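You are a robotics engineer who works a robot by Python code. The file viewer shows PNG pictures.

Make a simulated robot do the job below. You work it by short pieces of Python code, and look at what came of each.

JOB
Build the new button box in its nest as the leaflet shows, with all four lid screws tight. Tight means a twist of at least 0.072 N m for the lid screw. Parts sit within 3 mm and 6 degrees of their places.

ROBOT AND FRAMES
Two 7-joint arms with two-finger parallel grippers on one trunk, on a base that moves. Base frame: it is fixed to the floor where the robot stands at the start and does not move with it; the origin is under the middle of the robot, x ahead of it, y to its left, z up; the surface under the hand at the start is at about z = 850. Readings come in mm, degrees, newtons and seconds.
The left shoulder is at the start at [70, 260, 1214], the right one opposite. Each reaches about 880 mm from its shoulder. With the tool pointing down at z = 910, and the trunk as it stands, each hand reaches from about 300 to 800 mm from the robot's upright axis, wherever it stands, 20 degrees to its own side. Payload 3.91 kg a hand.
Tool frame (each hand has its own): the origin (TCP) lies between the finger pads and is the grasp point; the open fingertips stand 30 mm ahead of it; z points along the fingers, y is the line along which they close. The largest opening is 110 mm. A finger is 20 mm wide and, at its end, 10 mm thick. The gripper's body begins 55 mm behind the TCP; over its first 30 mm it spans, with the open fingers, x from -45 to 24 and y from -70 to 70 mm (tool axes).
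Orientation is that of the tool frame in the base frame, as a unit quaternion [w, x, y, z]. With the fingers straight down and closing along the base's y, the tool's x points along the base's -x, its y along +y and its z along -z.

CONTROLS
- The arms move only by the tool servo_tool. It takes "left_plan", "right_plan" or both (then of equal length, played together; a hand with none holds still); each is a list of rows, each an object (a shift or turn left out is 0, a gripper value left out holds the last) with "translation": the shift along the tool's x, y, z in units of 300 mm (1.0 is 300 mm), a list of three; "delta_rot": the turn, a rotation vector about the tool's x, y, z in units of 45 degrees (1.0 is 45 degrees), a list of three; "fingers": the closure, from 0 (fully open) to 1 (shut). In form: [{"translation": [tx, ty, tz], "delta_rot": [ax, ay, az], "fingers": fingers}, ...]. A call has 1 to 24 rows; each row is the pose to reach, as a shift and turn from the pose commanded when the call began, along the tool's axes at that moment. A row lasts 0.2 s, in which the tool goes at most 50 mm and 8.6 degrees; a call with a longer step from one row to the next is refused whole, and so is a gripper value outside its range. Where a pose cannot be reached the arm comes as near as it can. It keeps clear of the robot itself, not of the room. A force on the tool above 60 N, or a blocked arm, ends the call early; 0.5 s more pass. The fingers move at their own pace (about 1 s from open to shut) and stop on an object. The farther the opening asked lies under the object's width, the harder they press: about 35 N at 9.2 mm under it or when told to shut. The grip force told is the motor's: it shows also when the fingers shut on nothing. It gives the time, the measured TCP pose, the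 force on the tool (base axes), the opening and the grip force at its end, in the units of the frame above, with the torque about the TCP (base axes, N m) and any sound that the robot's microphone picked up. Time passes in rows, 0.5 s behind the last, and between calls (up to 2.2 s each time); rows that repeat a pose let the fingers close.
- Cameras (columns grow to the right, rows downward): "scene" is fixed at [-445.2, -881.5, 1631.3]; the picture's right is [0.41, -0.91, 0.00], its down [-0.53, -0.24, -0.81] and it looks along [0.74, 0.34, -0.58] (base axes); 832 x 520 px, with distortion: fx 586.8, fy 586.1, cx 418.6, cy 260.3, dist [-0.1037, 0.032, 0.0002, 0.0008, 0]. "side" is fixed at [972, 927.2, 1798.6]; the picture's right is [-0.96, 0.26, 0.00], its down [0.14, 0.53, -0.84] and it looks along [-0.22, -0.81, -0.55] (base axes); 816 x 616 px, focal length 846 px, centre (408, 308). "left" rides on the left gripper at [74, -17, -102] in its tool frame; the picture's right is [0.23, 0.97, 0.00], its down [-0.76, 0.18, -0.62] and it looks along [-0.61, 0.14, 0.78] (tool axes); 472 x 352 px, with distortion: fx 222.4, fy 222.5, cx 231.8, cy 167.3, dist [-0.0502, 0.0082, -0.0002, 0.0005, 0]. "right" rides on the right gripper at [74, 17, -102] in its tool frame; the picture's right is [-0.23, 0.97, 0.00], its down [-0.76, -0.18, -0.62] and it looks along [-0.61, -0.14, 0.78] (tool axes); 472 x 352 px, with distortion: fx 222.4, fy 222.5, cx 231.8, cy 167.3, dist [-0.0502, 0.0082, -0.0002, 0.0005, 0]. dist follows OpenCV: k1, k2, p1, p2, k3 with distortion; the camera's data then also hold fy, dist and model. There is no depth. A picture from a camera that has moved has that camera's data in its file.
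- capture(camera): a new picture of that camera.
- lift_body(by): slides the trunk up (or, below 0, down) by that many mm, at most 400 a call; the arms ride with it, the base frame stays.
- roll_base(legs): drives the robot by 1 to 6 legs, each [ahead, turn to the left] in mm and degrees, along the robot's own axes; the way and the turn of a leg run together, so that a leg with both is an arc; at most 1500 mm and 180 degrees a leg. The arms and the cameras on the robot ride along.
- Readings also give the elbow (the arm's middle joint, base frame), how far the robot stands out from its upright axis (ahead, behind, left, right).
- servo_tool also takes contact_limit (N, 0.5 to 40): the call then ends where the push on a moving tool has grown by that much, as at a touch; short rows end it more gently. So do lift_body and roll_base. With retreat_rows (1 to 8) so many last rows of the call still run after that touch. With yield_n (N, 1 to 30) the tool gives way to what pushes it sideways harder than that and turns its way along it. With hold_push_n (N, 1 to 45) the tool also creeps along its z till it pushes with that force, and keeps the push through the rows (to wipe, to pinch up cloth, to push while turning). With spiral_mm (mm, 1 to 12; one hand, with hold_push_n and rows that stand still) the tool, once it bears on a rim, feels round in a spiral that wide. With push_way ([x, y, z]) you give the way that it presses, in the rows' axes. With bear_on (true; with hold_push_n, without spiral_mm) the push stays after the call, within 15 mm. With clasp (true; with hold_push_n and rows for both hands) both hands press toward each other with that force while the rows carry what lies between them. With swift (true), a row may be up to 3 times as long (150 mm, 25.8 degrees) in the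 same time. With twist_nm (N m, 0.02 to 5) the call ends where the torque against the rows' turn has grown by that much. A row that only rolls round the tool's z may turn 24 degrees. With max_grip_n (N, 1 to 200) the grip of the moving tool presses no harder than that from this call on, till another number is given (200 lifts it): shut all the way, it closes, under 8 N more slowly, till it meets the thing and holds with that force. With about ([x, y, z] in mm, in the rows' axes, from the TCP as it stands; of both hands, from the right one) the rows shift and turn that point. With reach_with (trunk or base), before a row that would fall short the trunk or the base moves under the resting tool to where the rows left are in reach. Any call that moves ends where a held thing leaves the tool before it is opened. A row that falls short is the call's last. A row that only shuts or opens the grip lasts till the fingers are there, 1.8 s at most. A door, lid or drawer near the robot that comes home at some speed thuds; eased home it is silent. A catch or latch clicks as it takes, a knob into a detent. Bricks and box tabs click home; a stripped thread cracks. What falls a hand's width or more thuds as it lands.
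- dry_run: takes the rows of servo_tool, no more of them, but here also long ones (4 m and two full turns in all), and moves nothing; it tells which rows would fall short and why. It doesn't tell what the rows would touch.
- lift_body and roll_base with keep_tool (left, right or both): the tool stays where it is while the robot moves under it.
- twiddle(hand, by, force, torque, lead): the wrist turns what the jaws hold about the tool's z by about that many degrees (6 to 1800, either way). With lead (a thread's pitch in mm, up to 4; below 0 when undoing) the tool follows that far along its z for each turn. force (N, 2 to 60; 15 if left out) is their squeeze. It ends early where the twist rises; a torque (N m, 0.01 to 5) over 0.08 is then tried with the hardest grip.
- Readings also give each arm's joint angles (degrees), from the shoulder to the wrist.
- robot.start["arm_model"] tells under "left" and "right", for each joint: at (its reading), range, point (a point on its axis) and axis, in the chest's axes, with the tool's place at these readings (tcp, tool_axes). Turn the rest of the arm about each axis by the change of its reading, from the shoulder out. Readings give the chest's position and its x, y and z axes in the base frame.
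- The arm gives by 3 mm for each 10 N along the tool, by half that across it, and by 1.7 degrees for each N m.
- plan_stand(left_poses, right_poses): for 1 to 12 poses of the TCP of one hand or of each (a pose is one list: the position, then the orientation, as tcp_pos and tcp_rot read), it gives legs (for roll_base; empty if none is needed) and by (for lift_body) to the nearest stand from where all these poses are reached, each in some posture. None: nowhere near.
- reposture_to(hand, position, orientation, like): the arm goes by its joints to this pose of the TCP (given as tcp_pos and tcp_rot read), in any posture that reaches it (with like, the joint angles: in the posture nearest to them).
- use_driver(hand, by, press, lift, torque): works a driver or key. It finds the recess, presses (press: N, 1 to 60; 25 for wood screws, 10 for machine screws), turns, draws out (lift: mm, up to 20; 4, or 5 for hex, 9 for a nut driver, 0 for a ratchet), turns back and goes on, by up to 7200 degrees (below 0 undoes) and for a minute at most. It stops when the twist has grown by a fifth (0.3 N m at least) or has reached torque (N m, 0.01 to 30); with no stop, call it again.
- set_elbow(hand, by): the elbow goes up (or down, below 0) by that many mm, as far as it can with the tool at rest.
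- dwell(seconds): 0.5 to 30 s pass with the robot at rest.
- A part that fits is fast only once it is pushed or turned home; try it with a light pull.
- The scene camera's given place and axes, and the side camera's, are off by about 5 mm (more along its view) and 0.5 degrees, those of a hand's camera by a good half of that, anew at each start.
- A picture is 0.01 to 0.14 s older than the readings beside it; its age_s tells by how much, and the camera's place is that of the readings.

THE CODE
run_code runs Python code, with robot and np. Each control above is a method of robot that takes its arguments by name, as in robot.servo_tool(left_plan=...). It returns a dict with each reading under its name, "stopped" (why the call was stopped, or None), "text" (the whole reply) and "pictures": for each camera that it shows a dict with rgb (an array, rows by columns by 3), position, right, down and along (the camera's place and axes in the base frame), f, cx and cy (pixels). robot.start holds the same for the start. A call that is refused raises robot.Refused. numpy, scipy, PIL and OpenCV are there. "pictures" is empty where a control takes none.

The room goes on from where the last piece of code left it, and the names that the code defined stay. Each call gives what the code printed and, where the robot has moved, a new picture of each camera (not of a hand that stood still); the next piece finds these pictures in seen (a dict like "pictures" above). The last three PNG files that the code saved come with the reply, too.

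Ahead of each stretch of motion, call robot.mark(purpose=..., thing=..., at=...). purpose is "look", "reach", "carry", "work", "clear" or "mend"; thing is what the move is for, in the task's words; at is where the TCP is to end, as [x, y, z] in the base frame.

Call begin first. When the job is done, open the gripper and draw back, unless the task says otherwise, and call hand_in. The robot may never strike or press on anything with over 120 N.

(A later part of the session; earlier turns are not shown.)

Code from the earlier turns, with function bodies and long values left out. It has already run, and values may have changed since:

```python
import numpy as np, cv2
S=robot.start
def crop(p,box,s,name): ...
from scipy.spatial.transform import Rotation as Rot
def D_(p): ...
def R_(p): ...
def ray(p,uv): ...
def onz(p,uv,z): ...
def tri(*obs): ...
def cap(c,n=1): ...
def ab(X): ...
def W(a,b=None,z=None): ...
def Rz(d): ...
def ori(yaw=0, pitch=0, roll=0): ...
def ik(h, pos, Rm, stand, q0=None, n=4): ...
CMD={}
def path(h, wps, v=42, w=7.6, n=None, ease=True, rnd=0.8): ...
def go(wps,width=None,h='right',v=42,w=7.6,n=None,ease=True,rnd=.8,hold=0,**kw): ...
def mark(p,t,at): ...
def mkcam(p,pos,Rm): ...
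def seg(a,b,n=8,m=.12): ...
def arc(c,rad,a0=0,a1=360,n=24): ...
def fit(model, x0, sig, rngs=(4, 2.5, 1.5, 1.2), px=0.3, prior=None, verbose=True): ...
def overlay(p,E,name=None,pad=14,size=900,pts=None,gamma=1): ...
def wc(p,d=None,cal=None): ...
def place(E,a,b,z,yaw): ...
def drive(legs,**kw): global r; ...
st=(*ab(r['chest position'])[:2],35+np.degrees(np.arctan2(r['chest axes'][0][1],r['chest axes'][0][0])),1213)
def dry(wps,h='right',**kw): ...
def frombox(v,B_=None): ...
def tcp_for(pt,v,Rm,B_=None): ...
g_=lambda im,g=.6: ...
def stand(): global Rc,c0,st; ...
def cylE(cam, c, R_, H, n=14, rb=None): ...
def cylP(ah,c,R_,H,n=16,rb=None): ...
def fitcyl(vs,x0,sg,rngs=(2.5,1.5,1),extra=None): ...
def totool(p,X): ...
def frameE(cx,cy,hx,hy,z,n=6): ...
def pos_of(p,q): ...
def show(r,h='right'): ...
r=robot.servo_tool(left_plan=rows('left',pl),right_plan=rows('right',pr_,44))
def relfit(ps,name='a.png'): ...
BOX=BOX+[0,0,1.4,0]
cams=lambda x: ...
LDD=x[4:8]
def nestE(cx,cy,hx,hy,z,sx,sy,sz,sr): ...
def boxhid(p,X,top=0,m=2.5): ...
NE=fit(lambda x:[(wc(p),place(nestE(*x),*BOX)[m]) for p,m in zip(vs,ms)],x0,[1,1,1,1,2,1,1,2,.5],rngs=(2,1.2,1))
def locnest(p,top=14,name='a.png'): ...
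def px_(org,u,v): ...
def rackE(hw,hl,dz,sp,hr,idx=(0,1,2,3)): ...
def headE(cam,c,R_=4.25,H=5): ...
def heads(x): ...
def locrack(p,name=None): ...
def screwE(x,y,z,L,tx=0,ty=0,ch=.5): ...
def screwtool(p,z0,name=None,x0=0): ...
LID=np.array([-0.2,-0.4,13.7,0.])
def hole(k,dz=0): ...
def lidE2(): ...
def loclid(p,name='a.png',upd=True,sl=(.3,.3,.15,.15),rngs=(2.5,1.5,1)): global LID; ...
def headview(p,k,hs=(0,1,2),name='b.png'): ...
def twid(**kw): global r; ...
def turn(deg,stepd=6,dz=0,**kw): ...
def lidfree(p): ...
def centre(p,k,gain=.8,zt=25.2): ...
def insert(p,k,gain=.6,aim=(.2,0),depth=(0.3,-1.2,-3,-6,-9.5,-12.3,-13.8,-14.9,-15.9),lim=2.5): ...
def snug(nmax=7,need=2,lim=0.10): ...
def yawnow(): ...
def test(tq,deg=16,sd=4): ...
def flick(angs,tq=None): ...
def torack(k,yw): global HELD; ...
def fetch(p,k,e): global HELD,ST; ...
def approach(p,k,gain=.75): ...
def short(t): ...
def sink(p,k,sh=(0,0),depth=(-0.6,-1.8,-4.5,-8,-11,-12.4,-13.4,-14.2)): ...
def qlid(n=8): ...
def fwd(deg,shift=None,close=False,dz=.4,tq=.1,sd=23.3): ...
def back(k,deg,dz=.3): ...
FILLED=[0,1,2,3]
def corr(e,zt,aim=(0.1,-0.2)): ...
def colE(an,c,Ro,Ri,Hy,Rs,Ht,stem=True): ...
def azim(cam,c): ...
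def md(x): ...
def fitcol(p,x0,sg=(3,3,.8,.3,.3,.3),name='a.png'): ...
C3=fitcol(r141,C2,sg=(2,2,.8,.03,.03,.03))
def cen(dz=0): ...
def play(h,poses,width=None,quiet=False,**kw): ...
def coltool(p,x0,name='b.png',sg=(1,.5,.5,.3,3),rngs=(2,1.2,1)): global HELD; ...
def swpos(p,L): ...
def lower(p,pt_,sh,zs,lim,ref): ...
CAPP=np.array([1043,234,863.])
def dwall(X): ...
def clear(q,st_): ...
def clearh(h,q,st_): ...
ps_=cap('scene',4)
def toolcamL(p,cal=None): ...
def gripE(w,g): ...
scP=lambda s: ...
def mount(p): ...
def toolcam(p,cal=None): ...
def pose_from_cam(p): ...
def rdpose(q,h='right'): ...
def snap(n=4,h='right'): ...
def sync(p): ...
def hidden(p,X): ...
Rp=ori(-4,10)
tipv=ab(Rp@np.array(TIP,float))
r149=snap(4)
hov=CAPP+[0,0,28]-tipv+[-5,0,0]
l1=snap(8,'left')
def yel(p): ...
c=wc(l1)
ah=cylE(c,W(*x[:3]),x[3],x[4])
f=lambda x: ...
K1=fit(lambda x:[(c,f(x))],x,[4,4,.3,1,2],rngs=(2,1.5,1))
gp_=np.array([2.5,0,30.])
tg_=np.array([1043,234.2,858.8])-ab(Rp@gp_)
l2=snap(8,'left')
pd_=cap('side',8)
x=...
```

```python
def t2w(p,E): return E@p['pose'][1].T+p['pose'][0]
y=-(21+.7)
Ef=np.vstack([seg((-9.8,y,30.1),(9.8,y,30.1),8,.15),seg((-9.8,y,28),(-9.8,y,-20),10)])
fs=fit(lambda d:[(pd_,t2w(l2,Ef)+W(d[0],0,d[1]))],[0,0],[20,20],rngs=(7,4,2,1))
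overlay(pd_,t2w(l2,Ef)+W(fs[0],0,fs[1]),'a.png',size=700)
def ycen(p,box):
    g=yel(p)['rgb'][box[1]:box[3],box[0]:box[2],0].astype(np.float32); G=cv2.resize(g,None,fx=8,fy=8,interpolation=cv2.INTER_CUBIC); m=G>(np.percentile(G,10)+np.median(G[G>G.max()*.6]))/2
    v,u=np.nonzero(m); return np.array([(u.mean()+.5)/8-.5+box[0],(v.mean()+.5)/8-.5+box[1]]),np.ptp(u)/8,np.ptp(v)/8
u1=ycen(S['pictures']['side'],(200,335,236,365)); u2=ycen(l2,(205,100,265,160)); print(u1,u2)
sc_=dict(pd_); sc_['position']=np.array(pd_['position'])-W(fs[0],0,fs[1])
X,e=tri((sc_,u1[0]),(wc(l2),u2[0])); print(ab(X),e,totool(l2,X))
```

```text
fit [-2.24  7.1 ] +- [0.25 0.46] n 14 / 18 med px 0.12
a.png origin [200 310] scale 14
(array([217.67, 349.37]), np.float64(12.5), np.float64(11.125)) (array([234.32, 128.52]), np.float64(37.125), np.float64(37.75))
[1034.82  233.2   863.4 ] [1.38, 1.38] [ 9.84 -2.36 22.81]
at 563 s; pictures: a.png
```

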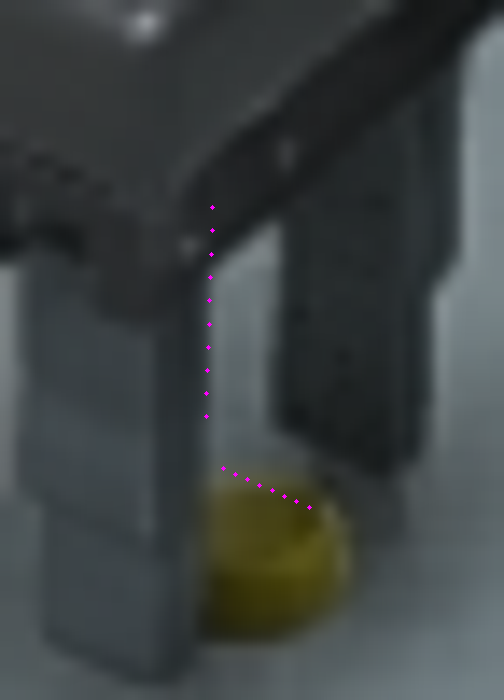

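```python
fs=fit(lambda d:[(pd_,t2w(l2,Ef)+W(d[0],0,d[1]))],[-13,15],[20,20],rngs=(2.5,1.5,1))
overlay(pd_,t2w(l2,Ef)+W(fs[0],0,fs[1]),'a.png',size=700)
sc_=dict(pd_); sc_['position']=np.array(pd_['position'])-W(fs[0],0,fs[1])
X,e=tri((sc_,u1[0]),(wc(l2),u2[0])); print(ab(X),e,totool(l2,X))
```

```text
fit [-13.85  15.  ] +- [0.25 0.29] n 18 / 18 med px 0.12
a.png origin [205 307] scale 13
[1044.    234.21  855.11] [0.75, 0.75] [ 2.36 -0.69 32.58]
at 563 s; pictures: a.png
```

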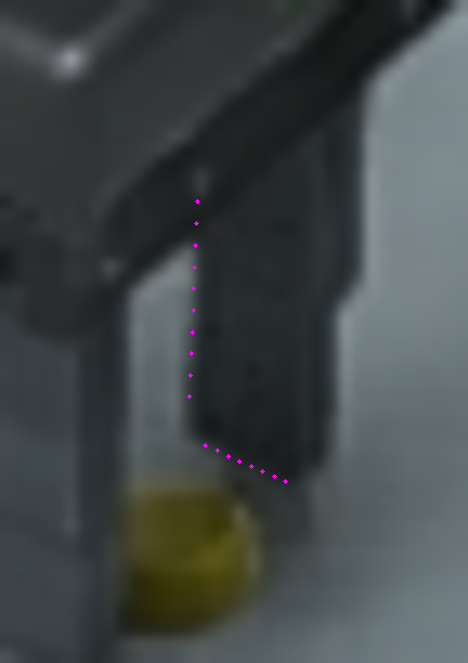

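```python
play('left',[CMD['left']]*2,[0,0])
l3=snap(8,'left'); print(ab(l3['pose'][0]))
crop(l3,(170,80,310,210),7,'a.png')
```

```text
t 563.9 stop None | ab [1041.17  235.23  888.  ] ypr [-4.2  10.24 -0.01] F [1.13 0.3  0.2 ] T [-0.01 -0.01  0.01] w 20.4 g 35.3
   read-cmd [ 0.91  0.84 -0.78] q [98.5, 33.0, -126.2, 68.5, -55.5, 10.4, 137.3]
    left_mean force : [0.16, 0.06, 0.4]
    right_mean force : [0.04, -0.14, -0.04]
    left joints allow a turn about the tool's z of : [320.0, -40.0]
    stops so far : 1, the hardest at 87 N
[1040.86  235.16  887.59]
at 564 s; pictures: scene, left, side, a.png
```

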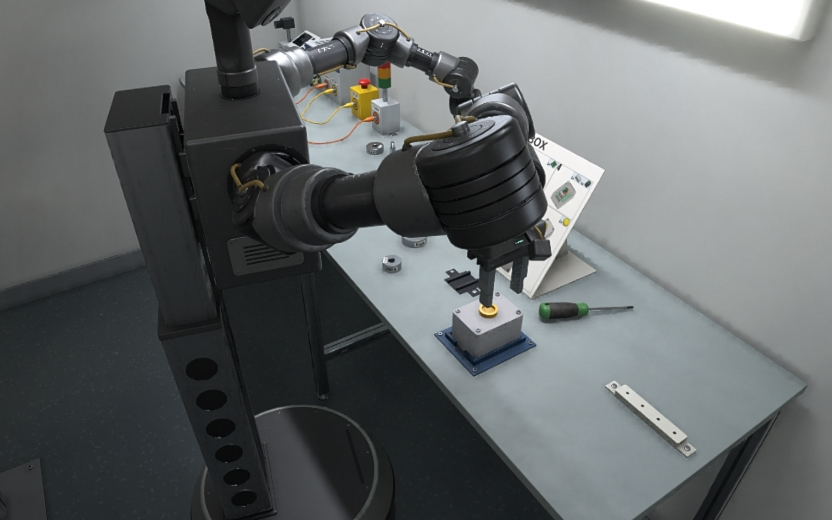

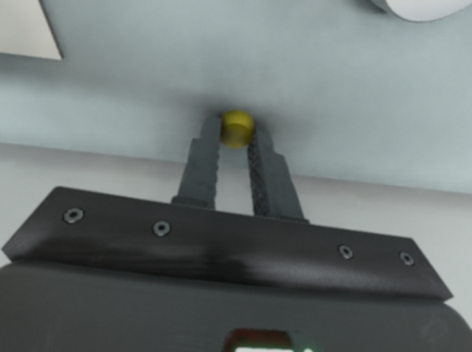

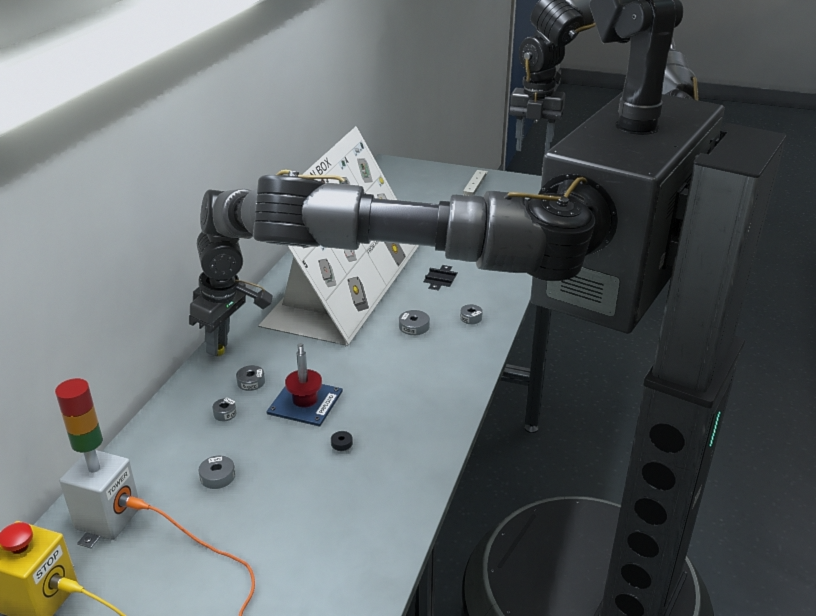

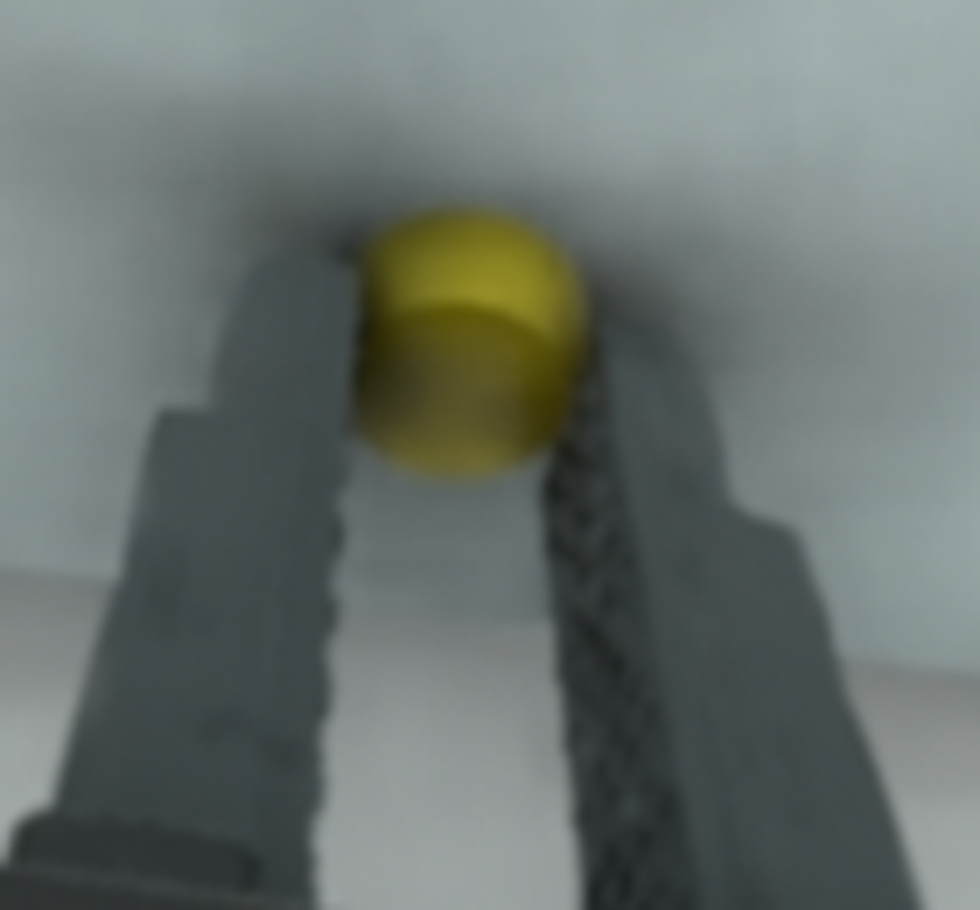

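```python
UPt=l3['pose'][1].T@np.array([0,0,1.]); print('up in tool',UPt)
cup=ab(frombox(cen(8.15))); print('cup',cup)
stand(); p0=ab(CMD['left'][0])
dry([(p0+[-8,3,50],Rp),((1000,248,1000),Rp),((880,245,1070),ori(-15,10)),((730,110,1060),ori(-40,10)),((700,-100,1030),ori(-62,10)),(cup+[0,0,60],ori(-88,10))],h='left',w=8.3)
for hd in (-12,-24,-32,-38,-44):
    for yw in (-88,-100):
        s2=(st[0],st[1],hd,st[3]); e,q=ik('left',W(cup+[0,0,32]),ori(yw,10),s2,r['left_joint angles'],n=1); c=clearh('left',q,s2); print(hd,yw,e,q,'leaf %.0f'%c[0],c[2].round(0))
print(r['stands out'])
```

```text
up in tool [-0.18  0.   -0.98]
cup [ 673.22 -338.16  930.76]
left hand would fall short: row 22, 23 (row 22: joint 2 at its end (1 is at the shoulder); short by 34.0 mm and 3.0 degrees; no clear posture reaches the last pose from here; it does with the tool turned by [-13.0, 8.0, 0.0] degrees about the base axes; with reach_with the robot looks for a place from which the rows are in reach)
-12 -88 57.4 [ 93. -20. -92.  78. -72.  -1. 113.] leaf 128 [ 744.    9. 1226.]
-12 -100 56.1 [ 93. -20. -92.  78. -71.   1. 100.] leaf 135 [ 744.    9. 1226.]
-24 -88 0.0 [ 104.  -19. -106.   79.  -64.   11.  127.] leaf 146 [ 736.  -71. 1285.]
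-24 -100 0.0 [ 104.  -18. -107.   78.  -62.   13.  114.] leaf 141 [ 741.  -66. 1285.]
-32 -88 0.0 [ 104.   -9. -107.   89.  -63.    8.  135.] leaf 144 [ 773.  -86. 1290.]
-32 -100 0.0 [ 104.   -9. -108.   89.  -61.    9.  122.] leaf 147 [ 774.  -86. 1289.]
-38 -88 0.0 [ 105.   -3. -109.   97.  -62.    5.  140.] leaf 147 [ 791. -106. 1297.]
-38 -100 0.0 [ 105.   -2. -109.   96.  -61.    7.  127.] leaf 146 [ 796. -101. 1297.]
-44 -88 0.0 [ 106.    4. -110.  104.  -62.    3.  146.] leaf 148 [ 811. -122. 1304.]
-44 -100 0.0 [ 106.    5. -110.  103.  -61.    5.  133.] leaf 148 [ 816. -118. 1304.]
[692.0, 284.0, 527.0, 632.0]
at 564 s; pictures: scene, side
```

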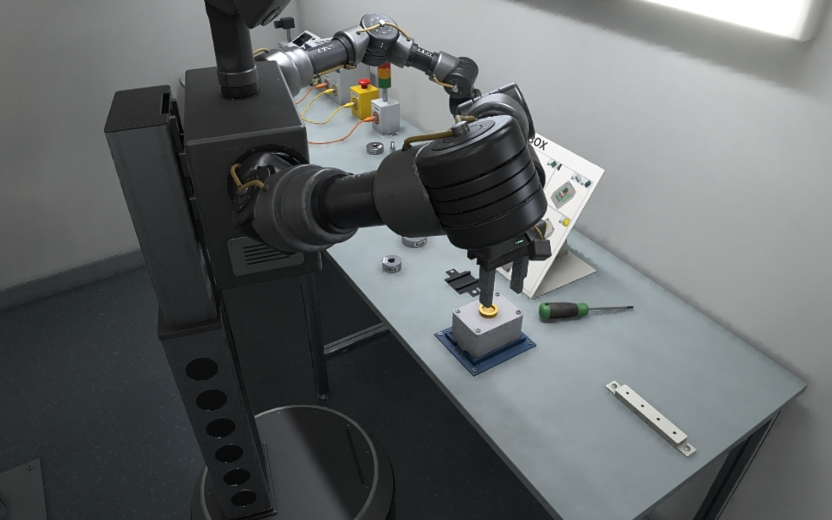

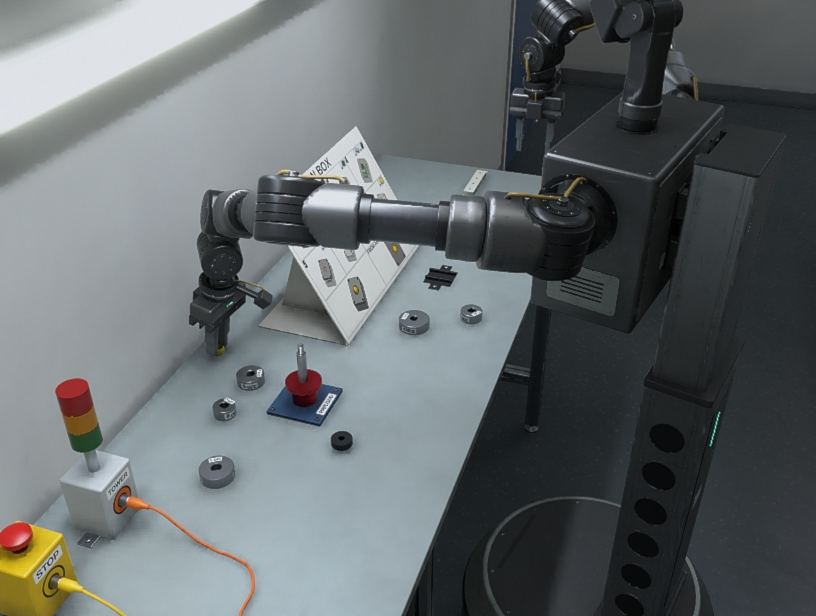

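```python
print('post foot',ab(onz(wc(r149),(424,149),0)),'scene plate corner',ab(onz(ps_,(42,458),0)))
pre=np.array([755,-105,1035.])
wl_=[(p0+[-6,3,45],Rp),((1000,248,1000),Rp),((870,245,1075),ori(-15,10)),((750,120,1060),ori(-38,10)),(pre,ori(-62,10))]
dry(wl_,h='left',w=8.3)
q=r['left_joint angles']
for P_,Rm in path('left',wl_,w=8.3):
    e,q=ik('left',P_,Rm,st,q,n=1); c=clearh('left',q,st); print(ab(P_).round(0),e,q,'leaf %.0f wall %.0f'%c[:2],c[2].round(0))
for hd in (-12,-20,-29,-38):
    s2=(st[0],st[1],hd,st[3]); c=clearh('left',q,s2); d=clearh('right',r['right_joint angles'],s2); print(hd,'leaf %.0f'%c[0],'right elbow',d[2].round(0),d[3].round(0))
crop(g_(r149['rgb'],.5),(270,40,472,260),5,'a.png')
```

```text
post foot [-533.82  491.1     0.  ] scene plate corner [-370.52  646.48    0.  ]
every row is in reach
[1037.  236.  910.] 0.0 [  95.   36. -111.   68.  -67.    4.  131.] leaf 54 wall 29 [ 798.  362. 1226.]
[1025.  240.  949.] 0.0 [ 102.   38. -115.   74.  -68.    7.  135.] leaf 52 wall 39 [ 789.  376. 1262.]
[1006.  245.  985.] 0.0 [ 108.   40. -118.   82.  -69.    9.  140.] leaf 41 wall 62 [ 778.  391. 1291.]
[ 977.  247. 1013.] 0.0 [ 114.   43. -121.   91.  -70.   10.  143.] leaf 47 wall 89 [ 761.  411. 1315.]
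[ 941.  247. 1034.] 0.0 [ 120.   46. -122.  101.  -70.   10.  146.] leaf 37 wall 118 [ 741.  431. 1336.]
[ 905.  246. 1055.] 0.0 [ 126.   48. -124.  110.  -71.   11.  149.] leaf 58 wall 152 [ 722.  445. 1355.]
[ 870.  238. 1070.] 0.0 [ 130.   49. -124.  118.  -72.   12.  152.] leaf 86 wall 183 [ 709.  453. 1368.]
[ 840.  214. 1071.] 0.0 [ 131.   48. -122.  125.  -70.   12.  155.] leaf 90 wall 208 [ 708.  448. 1376.]
[ 811.  183. 1068.] 0.0 [ 130.   45. -120.  131.  -68.   12.  159.] leaf 109 wall 235 [ 717.  431. 1382.]
[ 782.  153. 1064.] 0.0 [ 130.   41. -118.  136.  -65.   10.  163.] leaf 108 wall 257 [ 725.  407. 1393.]
[ 758.  121. 1060.] 0.0 [ 129.   35. -117.  139.  -62.    9.  166.] leaf 117 wall 279 [ 738.  371. 1404.]
[ 751.   83. 1056.] 0.0 [ 127.   29. -114.  138.  -60.    8.  167.] leaf 123 wall 269 [ 751.  331. 1407.]
[ 752.   41. 1051.] 0.0 [ 124.   23. -112.  133.  -60.    8.  165.] leaf 116 wall 257 [ 764.  290. 1401.]
[ 753.   -1. 1047.] 0.0 [ 122.   17. -110.  128.  -60.    9.  162.] leaf 116 wall 251 [ 771.  250. 1397.]
[ 754.  -42. 1042.] 0.0 [ 120.   12. -108.  122.  -60.    9.  157.] leaf 112 wall 248 [ 774.  215. 1389.]
[ 755.  -84. 1037.] 0.0 [ 118.    6. -107.  115.  -61.   10.  152.] leaf 107 wall 249 [ 774.  174. 1380.]
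[ 755. -105. 1035.] 0.0 [ 117.    4. -107.  111.  -61.   11.  149.] leaf 101 wall 249 [ 775.  161. 1374.]
-12 leaf 101 right elbow [ 437. -597. 1376.] [ 587. -421. 1342.]
-20 leaf 116 right elbow [ 353. -608. 1376.] [ 526. -455. 1342.]
-29 leaf 143 right elbow [ 258. -606. 1376.] [ 453. -482. 1342.]
-38 leaf 178 right elbow [ 165. -590. 1376.] [ 377. -497. 1342.]
at 564 s; pictures: scene, side, a.png
```

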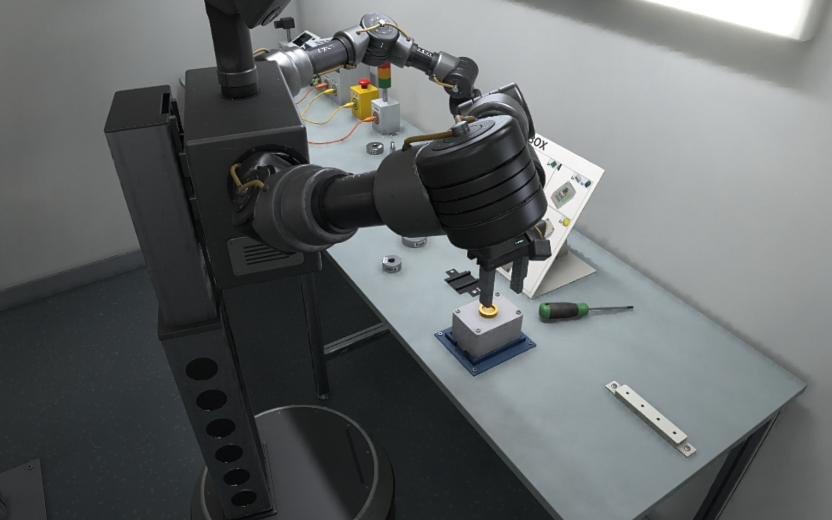

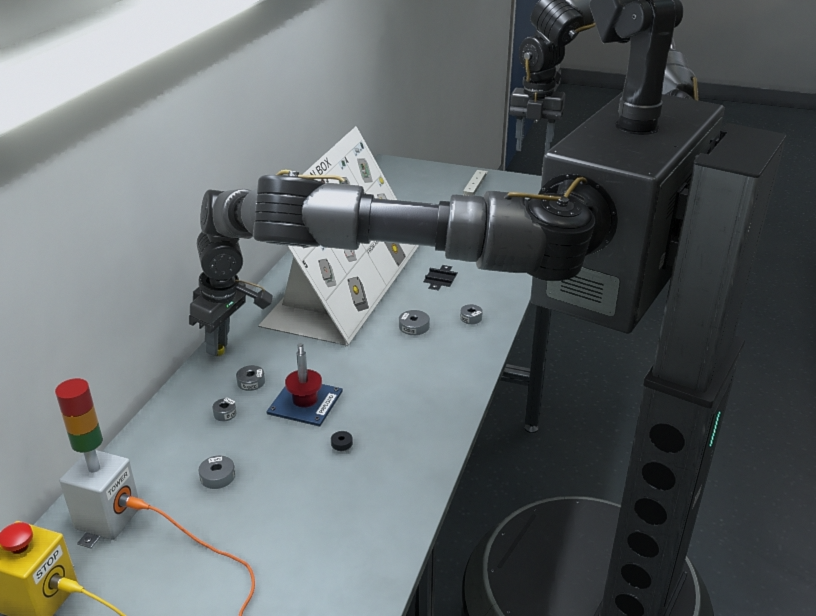

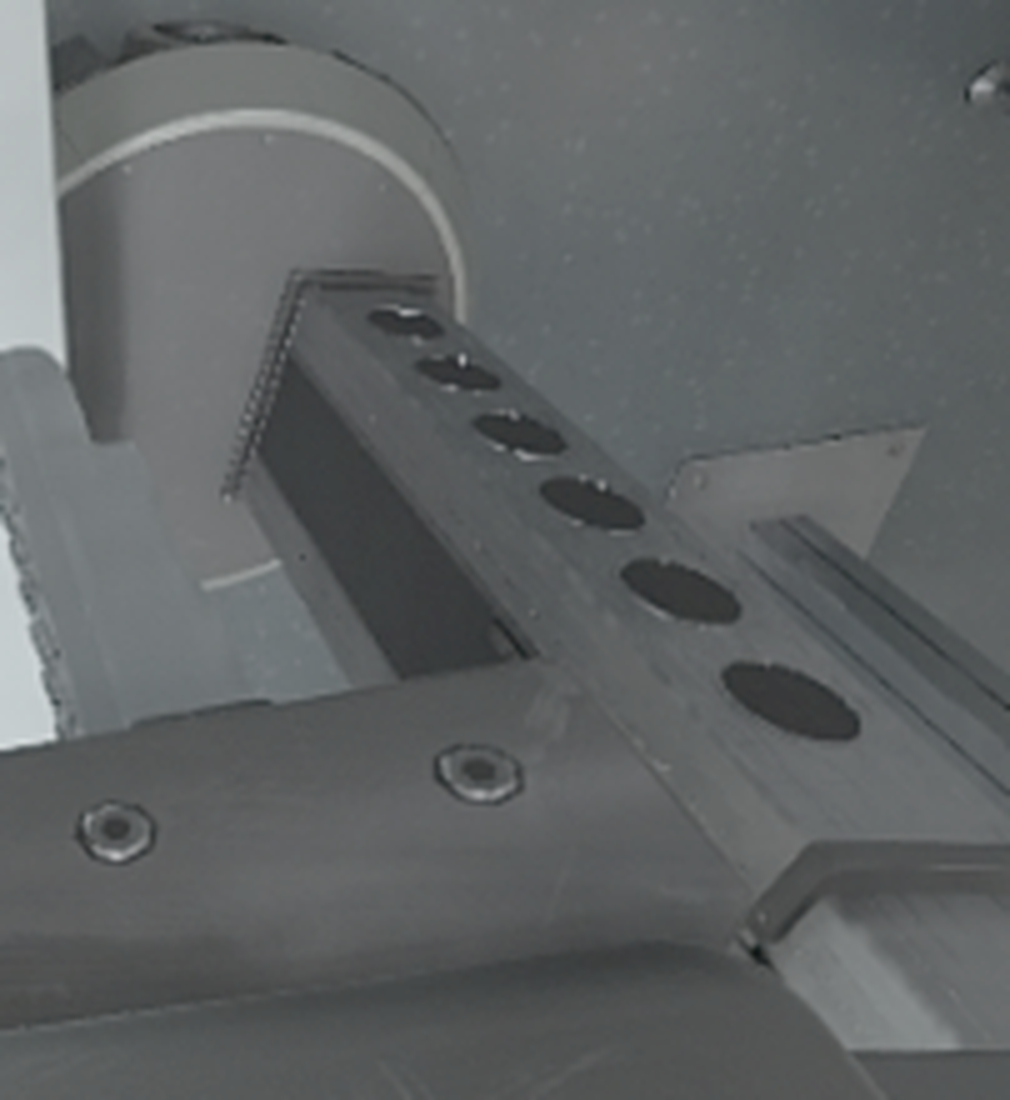

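```python
mark('carry','cap',cup+[0,0,31])
wl_=[(p0+[-6,3,45],Rp),((1000,250,1000),Rp),((870,250,1075),ori(-24,10)),((755,120,1060),ori(-52,10)),(pre,ori(-64,10))]
go(wl_,h='left',w=8.3)
assert not r['stopped'] and r['left_gripper_width']>18
drive([[0,-26]]); show(r,'left'); stand()
l4=snap(8,'left'); crop(l4,(0,0,472,260),3,'a.png')
```

```text
t 567.8 stop None | ab [ 756.39 -102.   1039.  ] ypr [-63.8   10.17   0.05] F [-0.72 -0.02  0.1 ] T [-0.03  0.    0.  ] w 20.4 g 35.2
   read-cmd [1.39 3.   4.  ] q [116.7, 4.0, -106.6, 111.3, -61.0, 11.1, 147.3]
    left joints allow a turn about the tool's z of : [330.0, -30.0]
    stops so far : 1, the hardest at 87 N
t 569.9 stop None | ab [ 400.64 -520.91 1080.  ] ypr [68.24  0.11 -0.03] F [-0.52 -0.12  0.3 ] T [0.02 0.   0.01] w 51.7 g 0.0
   chest [ 317.37   -3.62 1210.5 ] heading -37.34 left [ 672.64 -280.52 1037.  ]
t 569.9 stop None | ab [ 672.64 -280.52 1037.  ] ypr [-89.09  10.26   0.01] F [-0.3  -0.09  0.5 ] T [ 0.04 -0.04  0.  ] w 20.4 g 35.0
at 570 s; pictures: scene, right, left, side, a.png
```

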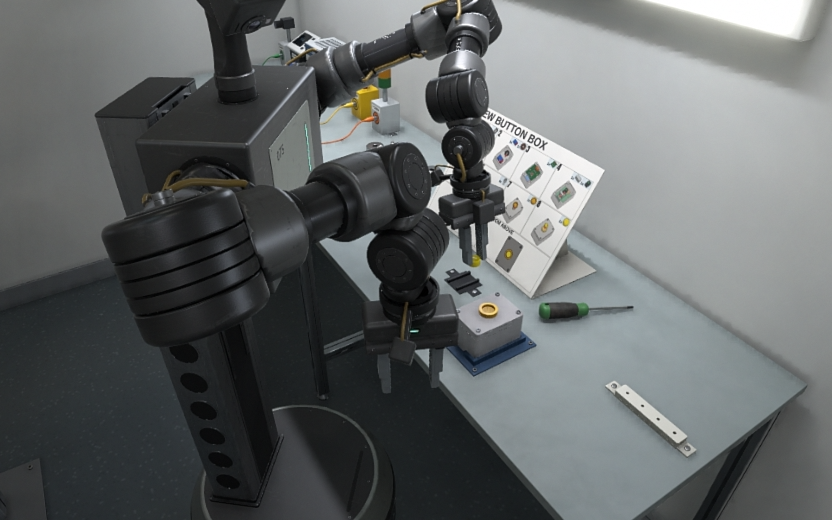

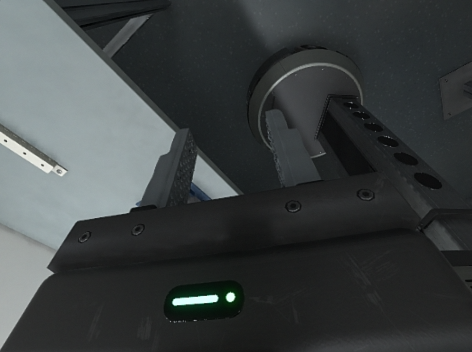

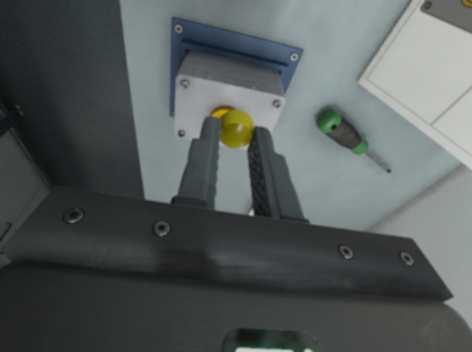

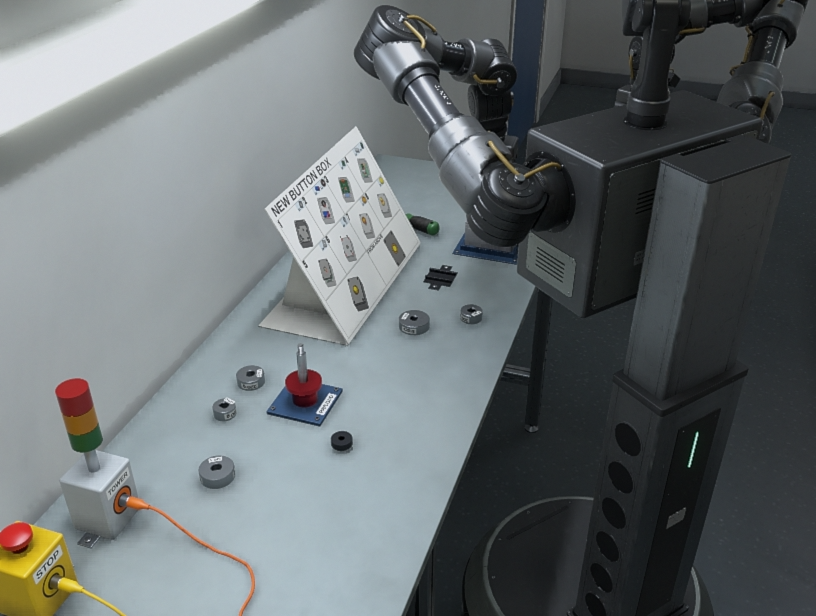

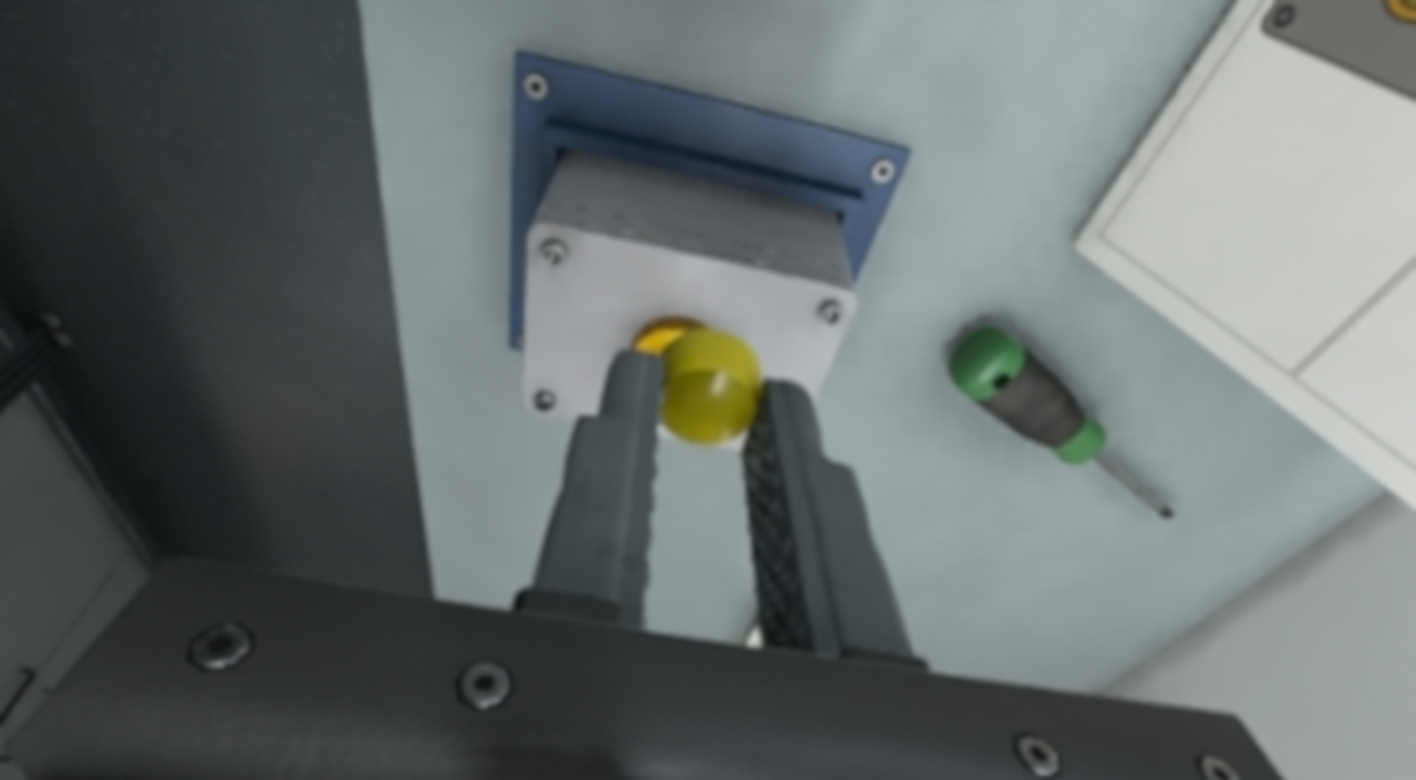

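```python
HELD=((-10,-12,25),(15,12,39))
print(FILLED,LDD,LID)
def locL(p,name='a.png',d0=None,rngs=(4,2.5,1.5,1),col=True):
    En=place(nestE(*NE),*BOX); En=En[~boxhid(p,En[:,0],14)]
    El=place(frameE(0,0,LDD[0],LDD[1],-.5,14)@Rz(LID[3]).T+LID[:3],*BOX)
    Ec=colE(azim(wc(p),W(cup)),W(cup),C3[3],C3[4],C3[5],0,0,False)
    E=np.vstack([En,El]+([Ec] if col else [])); E=E[~hidden(p,E[:,0])]
    d=fit(lambda d:[(wc(p,d),E)],np.zeros(6) if d0 is None else np.r_[d0,0,0,0],[2,2,1.5,.15,.15,.3],rngs=rngs,px=.5,prior=np.zeros(6))
    p['raw']=p['pose']; p['off']=d[:3]
    p['pose']=(p['pose'][0]+W(d[:3]),Rot.from_rotvec(W(np.radians(d[3:6]))).as_matrix()@p['pose'][1])
    if name: overlay(wc(p),E,name,size=1100,gamma=.8)
locL(l4)
RC_=l3['pose'][1].T@Rz(-35-4.2)   # cap axes in tool
def capE(x,R1=11.0,H=11.,top=True):
    E=[arc((0,0,0),R1,190-55,190+55,16)]+([arc((0,0,H),R1,10-45,10+45,12)] if top else [])
    return np.vstack(E)@RC_.T+x[:3]
cb0=totool(l2,W(1042.9,234.0,850.6)); print(cb0)
for p in (l2,l3,l4):
    x=fit(lambda x:[(toolcam(yel(p)),capE(x))],cb0,[1,1,.05],rngs=(3,1.5,1))
CB=x; overlay(toolcam(l4),capE(x),'b.png',size=600);
print('cap bottom rel cup',pos_of(l4,CB)-cen(8.15))
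```

```text
[0, 1, 2, 3] [54.41 39.53  2.9  11.23] [ 1.44 -0.58 13.99  0.08]
fit [ 1.49 -0.66  0.26  0.03  0.12 -0.3 ] +- [0.33 0.34 0.29 0.11 0.1  0.1 ] n 104 / 104 med px 0.20
a.png origin [155   5] scale 6
[ 4.22 -0.99 36.82]
fit [ 4.28 -0.95 36.82] +- [0.05 0.09 0.05] n 28 / 28 med px 0.10
fit [ 4.43 -0.28 36.82] +- [0.06 0.09 0.05] n 28 / 28 med px 0.11
fit [ 4.69 -0.81 36.84] +- [0.08 0.12 0.05] n 22 / 28 med px 0.30
b.png origin [207  95] scale 9
cap bottom rel cup [ 0.5  53.81 69.63]
at 570 s; pictures: a.png, b.png
```

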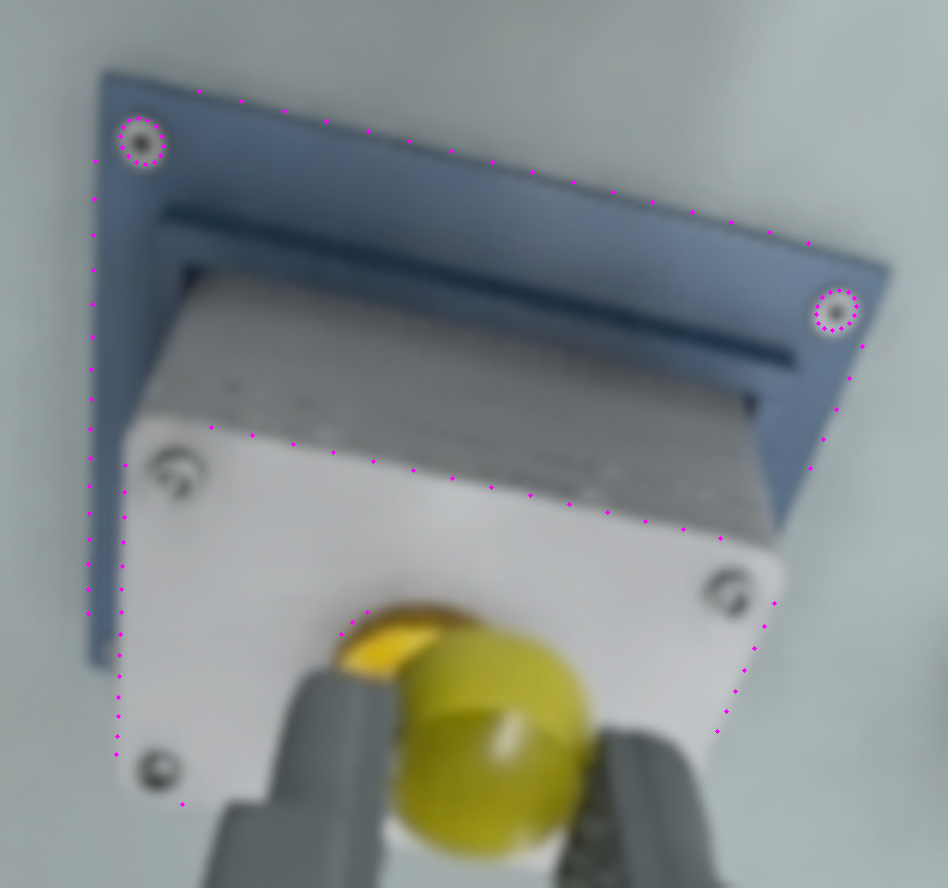

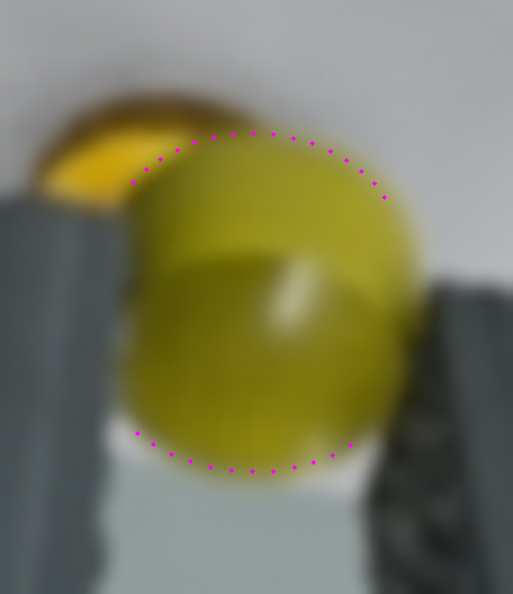

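```python
CB=np.array([4.4,-.25,36.8]); CUP=cen(8.15)
sync(l4); Rm=l4['pose'][1]; print('cap axis',ab(Rm@UPt))
t1=tcp_for(CB,CUP+[0,3,24],Rm); t2=tcp_for(CB,CUP+[0,0,9],Rm); print(t1,t2)
assert 973<t2[2]<980 and abs(t2[0]-673)<3 and abs(t2[1]+336)<4
go([(t1,Rm),(t2,Rm)],h='left',v=30)
l5=snap(8,'left'); locL(l5,d0=l4['off']); print('cap bottom rel cup',pos_of(l5,CB)-CUP,'axis',np.degrees(ab(l5['pose'][1]@UPt))[:2])
ps_=cap('scene',8); crop(ps_,(455,270,525,340),12,'b.png')
```

```text
cap axis [0. 0. 1.]
[ 673.48 -332.93  991.76] [ 673.55 -335.93  976.76]
t 571.3 stop None | ab [ 673.64 -335.12  977.3 ] ypr [-88.94  10.27  -0.01] F [-0.84  0.15 -0.4 ] T [0.02 0.01 0.  ] w 20.4 g 34.3
   read-cmd [0.09 0.81 0.54] q [108.7, -3.2, -110.8, 97.8, -59.1, 7.8, 140.7]
    left joints allow a turn about the tool's z of : [240.0, -40.0]
    stops so far : 1, the hardest at 87 N
fit [ 0.91 -0.21 -0.25  0.06  0.02 -0.02] +- [0.15 0.16 0.18 0.1  0.1  0.12] n 85 / 127 med px 0.26
a.png origin [139   0] scale 5
cap bottom rel cup [0.89 0.17 8.75] axis [0.14 0.08]
at 571 s; pictures: scene, left, side, a.png, b.png
```

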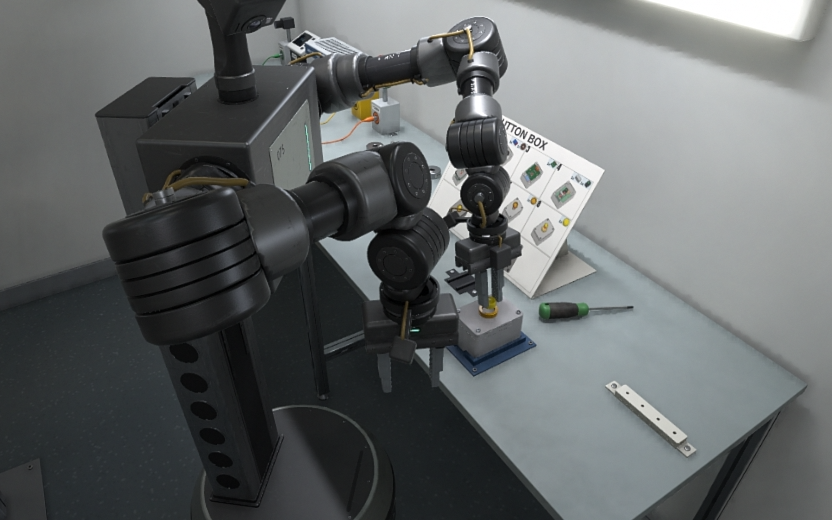

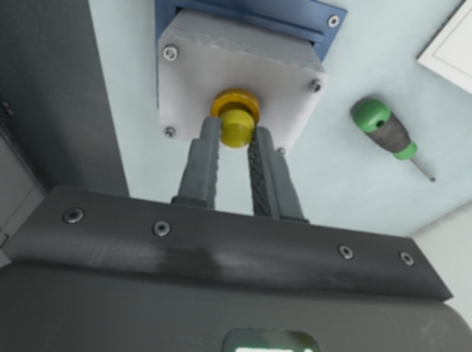

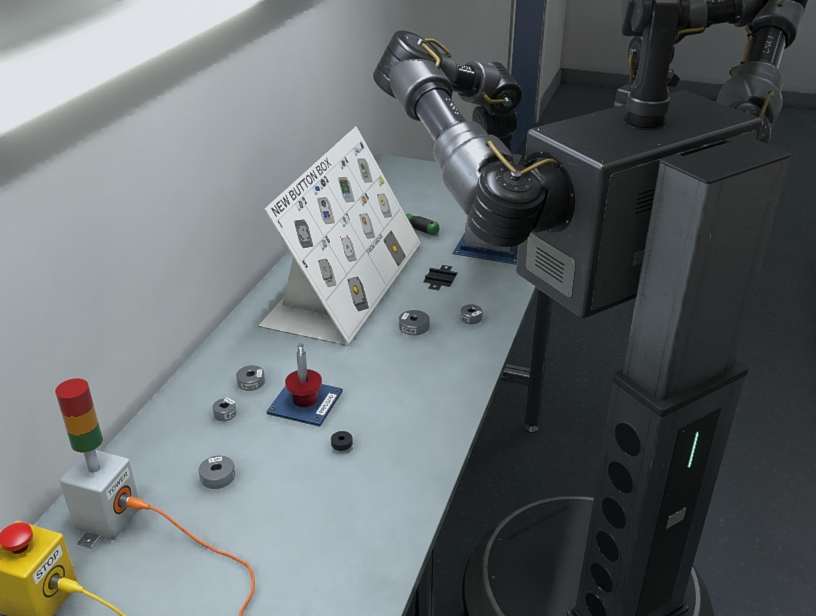

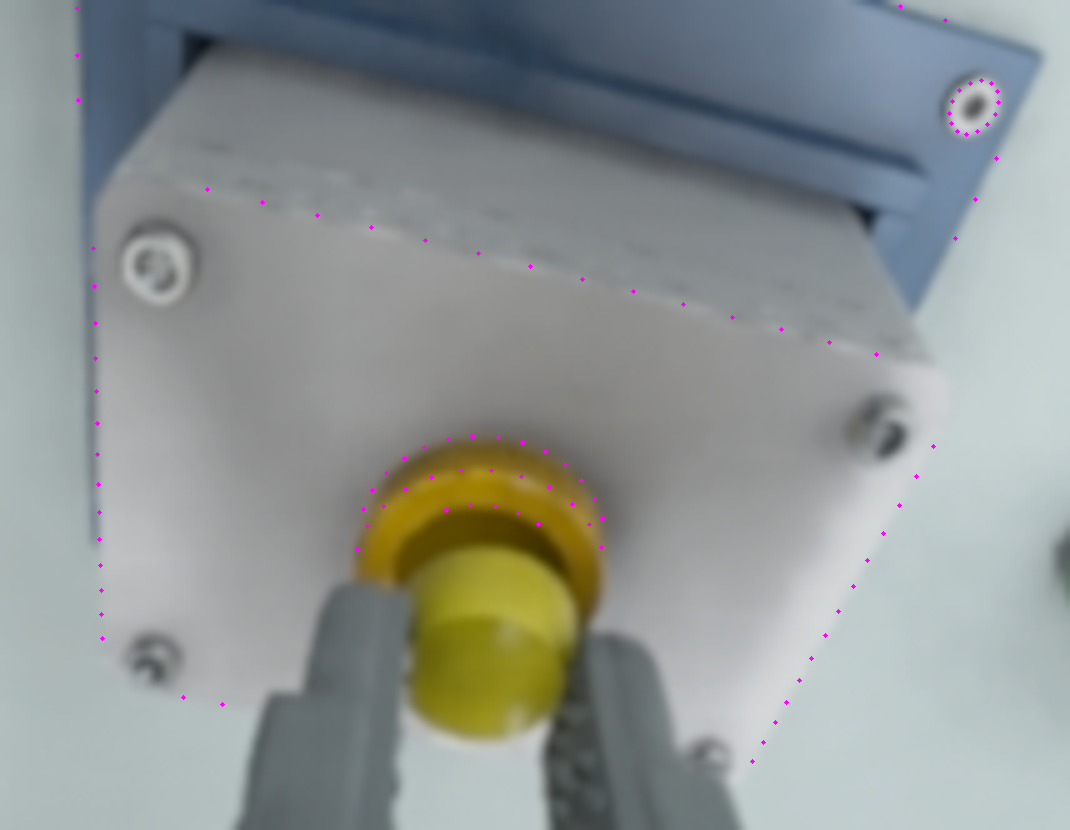

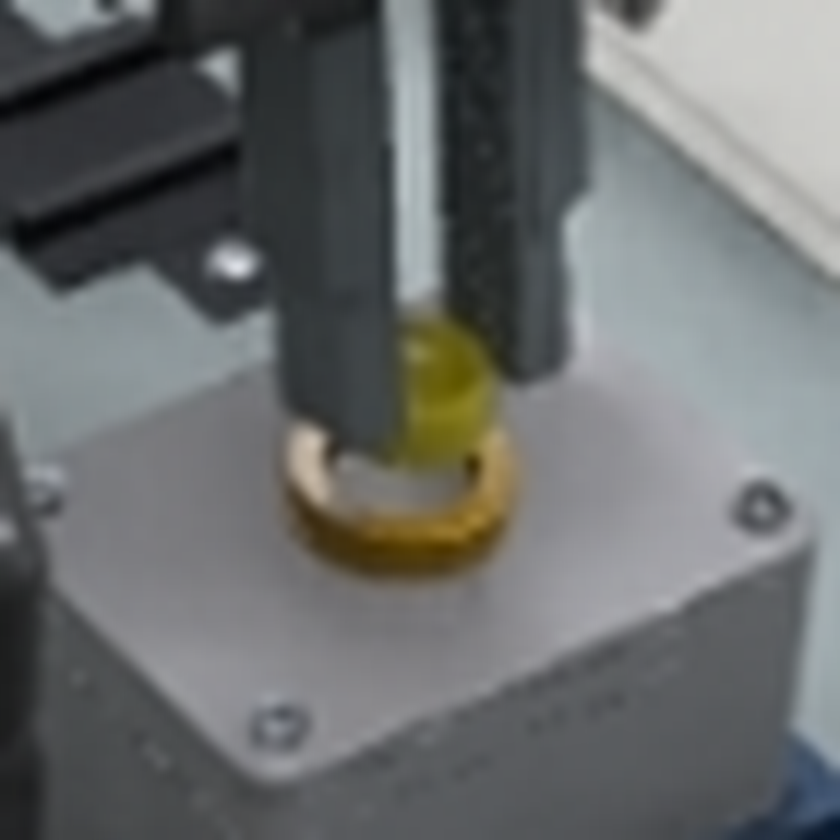

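```python
ps_=cap('scene',16)
u0=np.array([455+401/12-.5,270+470/12-.5]); o_,d_=ray(ps_,u0); v_=W(cup)-o_; sh_=v_-d_*(d_@v_)
sc_=dict(ps_); sc_['position']=o_+sh_
an=azim(sc_,W(cup)); Rs_=R_(sc_)
Ec=np.vstack([arc(W(cup)-[0,0,8.1],17.7,an-80,an+80,18),arc(W(cup),12.3,an-60,an+60,12)]+[seg(W(cup)+17.7*np.array([np.cos(t),np.sin(t),0])-[0,0,1],W(cup)+17.7*np.array([np.cos(t),np.sin(t),0])-[0,0,8],5) for t in np.radians([an-90,an+90])])
mk=lambda d:mkcam(sc_,sc_['position']+Rs_[0]*d[0]+Rs_[1]*d[1],Rs_)
d=fit(lambda d:[(mk(d),Ec)],[0,0],[5,5],rngs=(2,1.5,1)); SC=mk(d)
cw=l5['pose'][0]+l5['pose'][1]@CB
def capS(x):
    c=cw+Rs_[0]*x[0]+[0,0,x[1]]; t=np.radians(an+90); e=x[2]*np.array([np.cos(t),np.sin(t),0])
    return np.vstack([seg(c+e+[0,0,1],c+e+[0,0,10],6),arc(c+[0,0,x[3]],x[2],an+95,an+175,8),arc(c,x[2],an-10,an+30,5)])
x=fit(lambda x:[(SC,capS(x))],[0,0,11.2,11],[3,3,.2,.5],rngs=(2,1.5,1))
overlay(SC,np.vstack([Ec,capS(x)]),'a.png',size=900,pad=6);
for p in (l5,yel(l5)): x=fit(lambda x:[(toolcam(p),capE(x,x[3],x[4]))],np.r_[CB,11,11],[1,1,.05,.3,1],rngs=(2,1.5,1))
crop(l5,(200,80,275,155),12,'b.png')
```

```text
fit [-0.2   0.76] +- [0.17 0.13] n 38 / 40 med px 0.13
fit [ 1.02 -0.84 11.23 10.95] +- [0.31 0.33 0.19 0.38] n 19 / 19 med px 0.18
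a.png origin [472 290] scale 26
fit [ 4.78 -0.21 36.8  11.38 10.99] +- [0.21 0.1  0.05 0.19 0.48] n 28 / 28 med px 0.11
fit [ 4.97 -0.3  36.8  11.31 10.42] +- [0.22 0.12 0.05 0.21 0.52] n 28 / 28 med px 0.23
at 571 s; pictures: a.png, b.png
```

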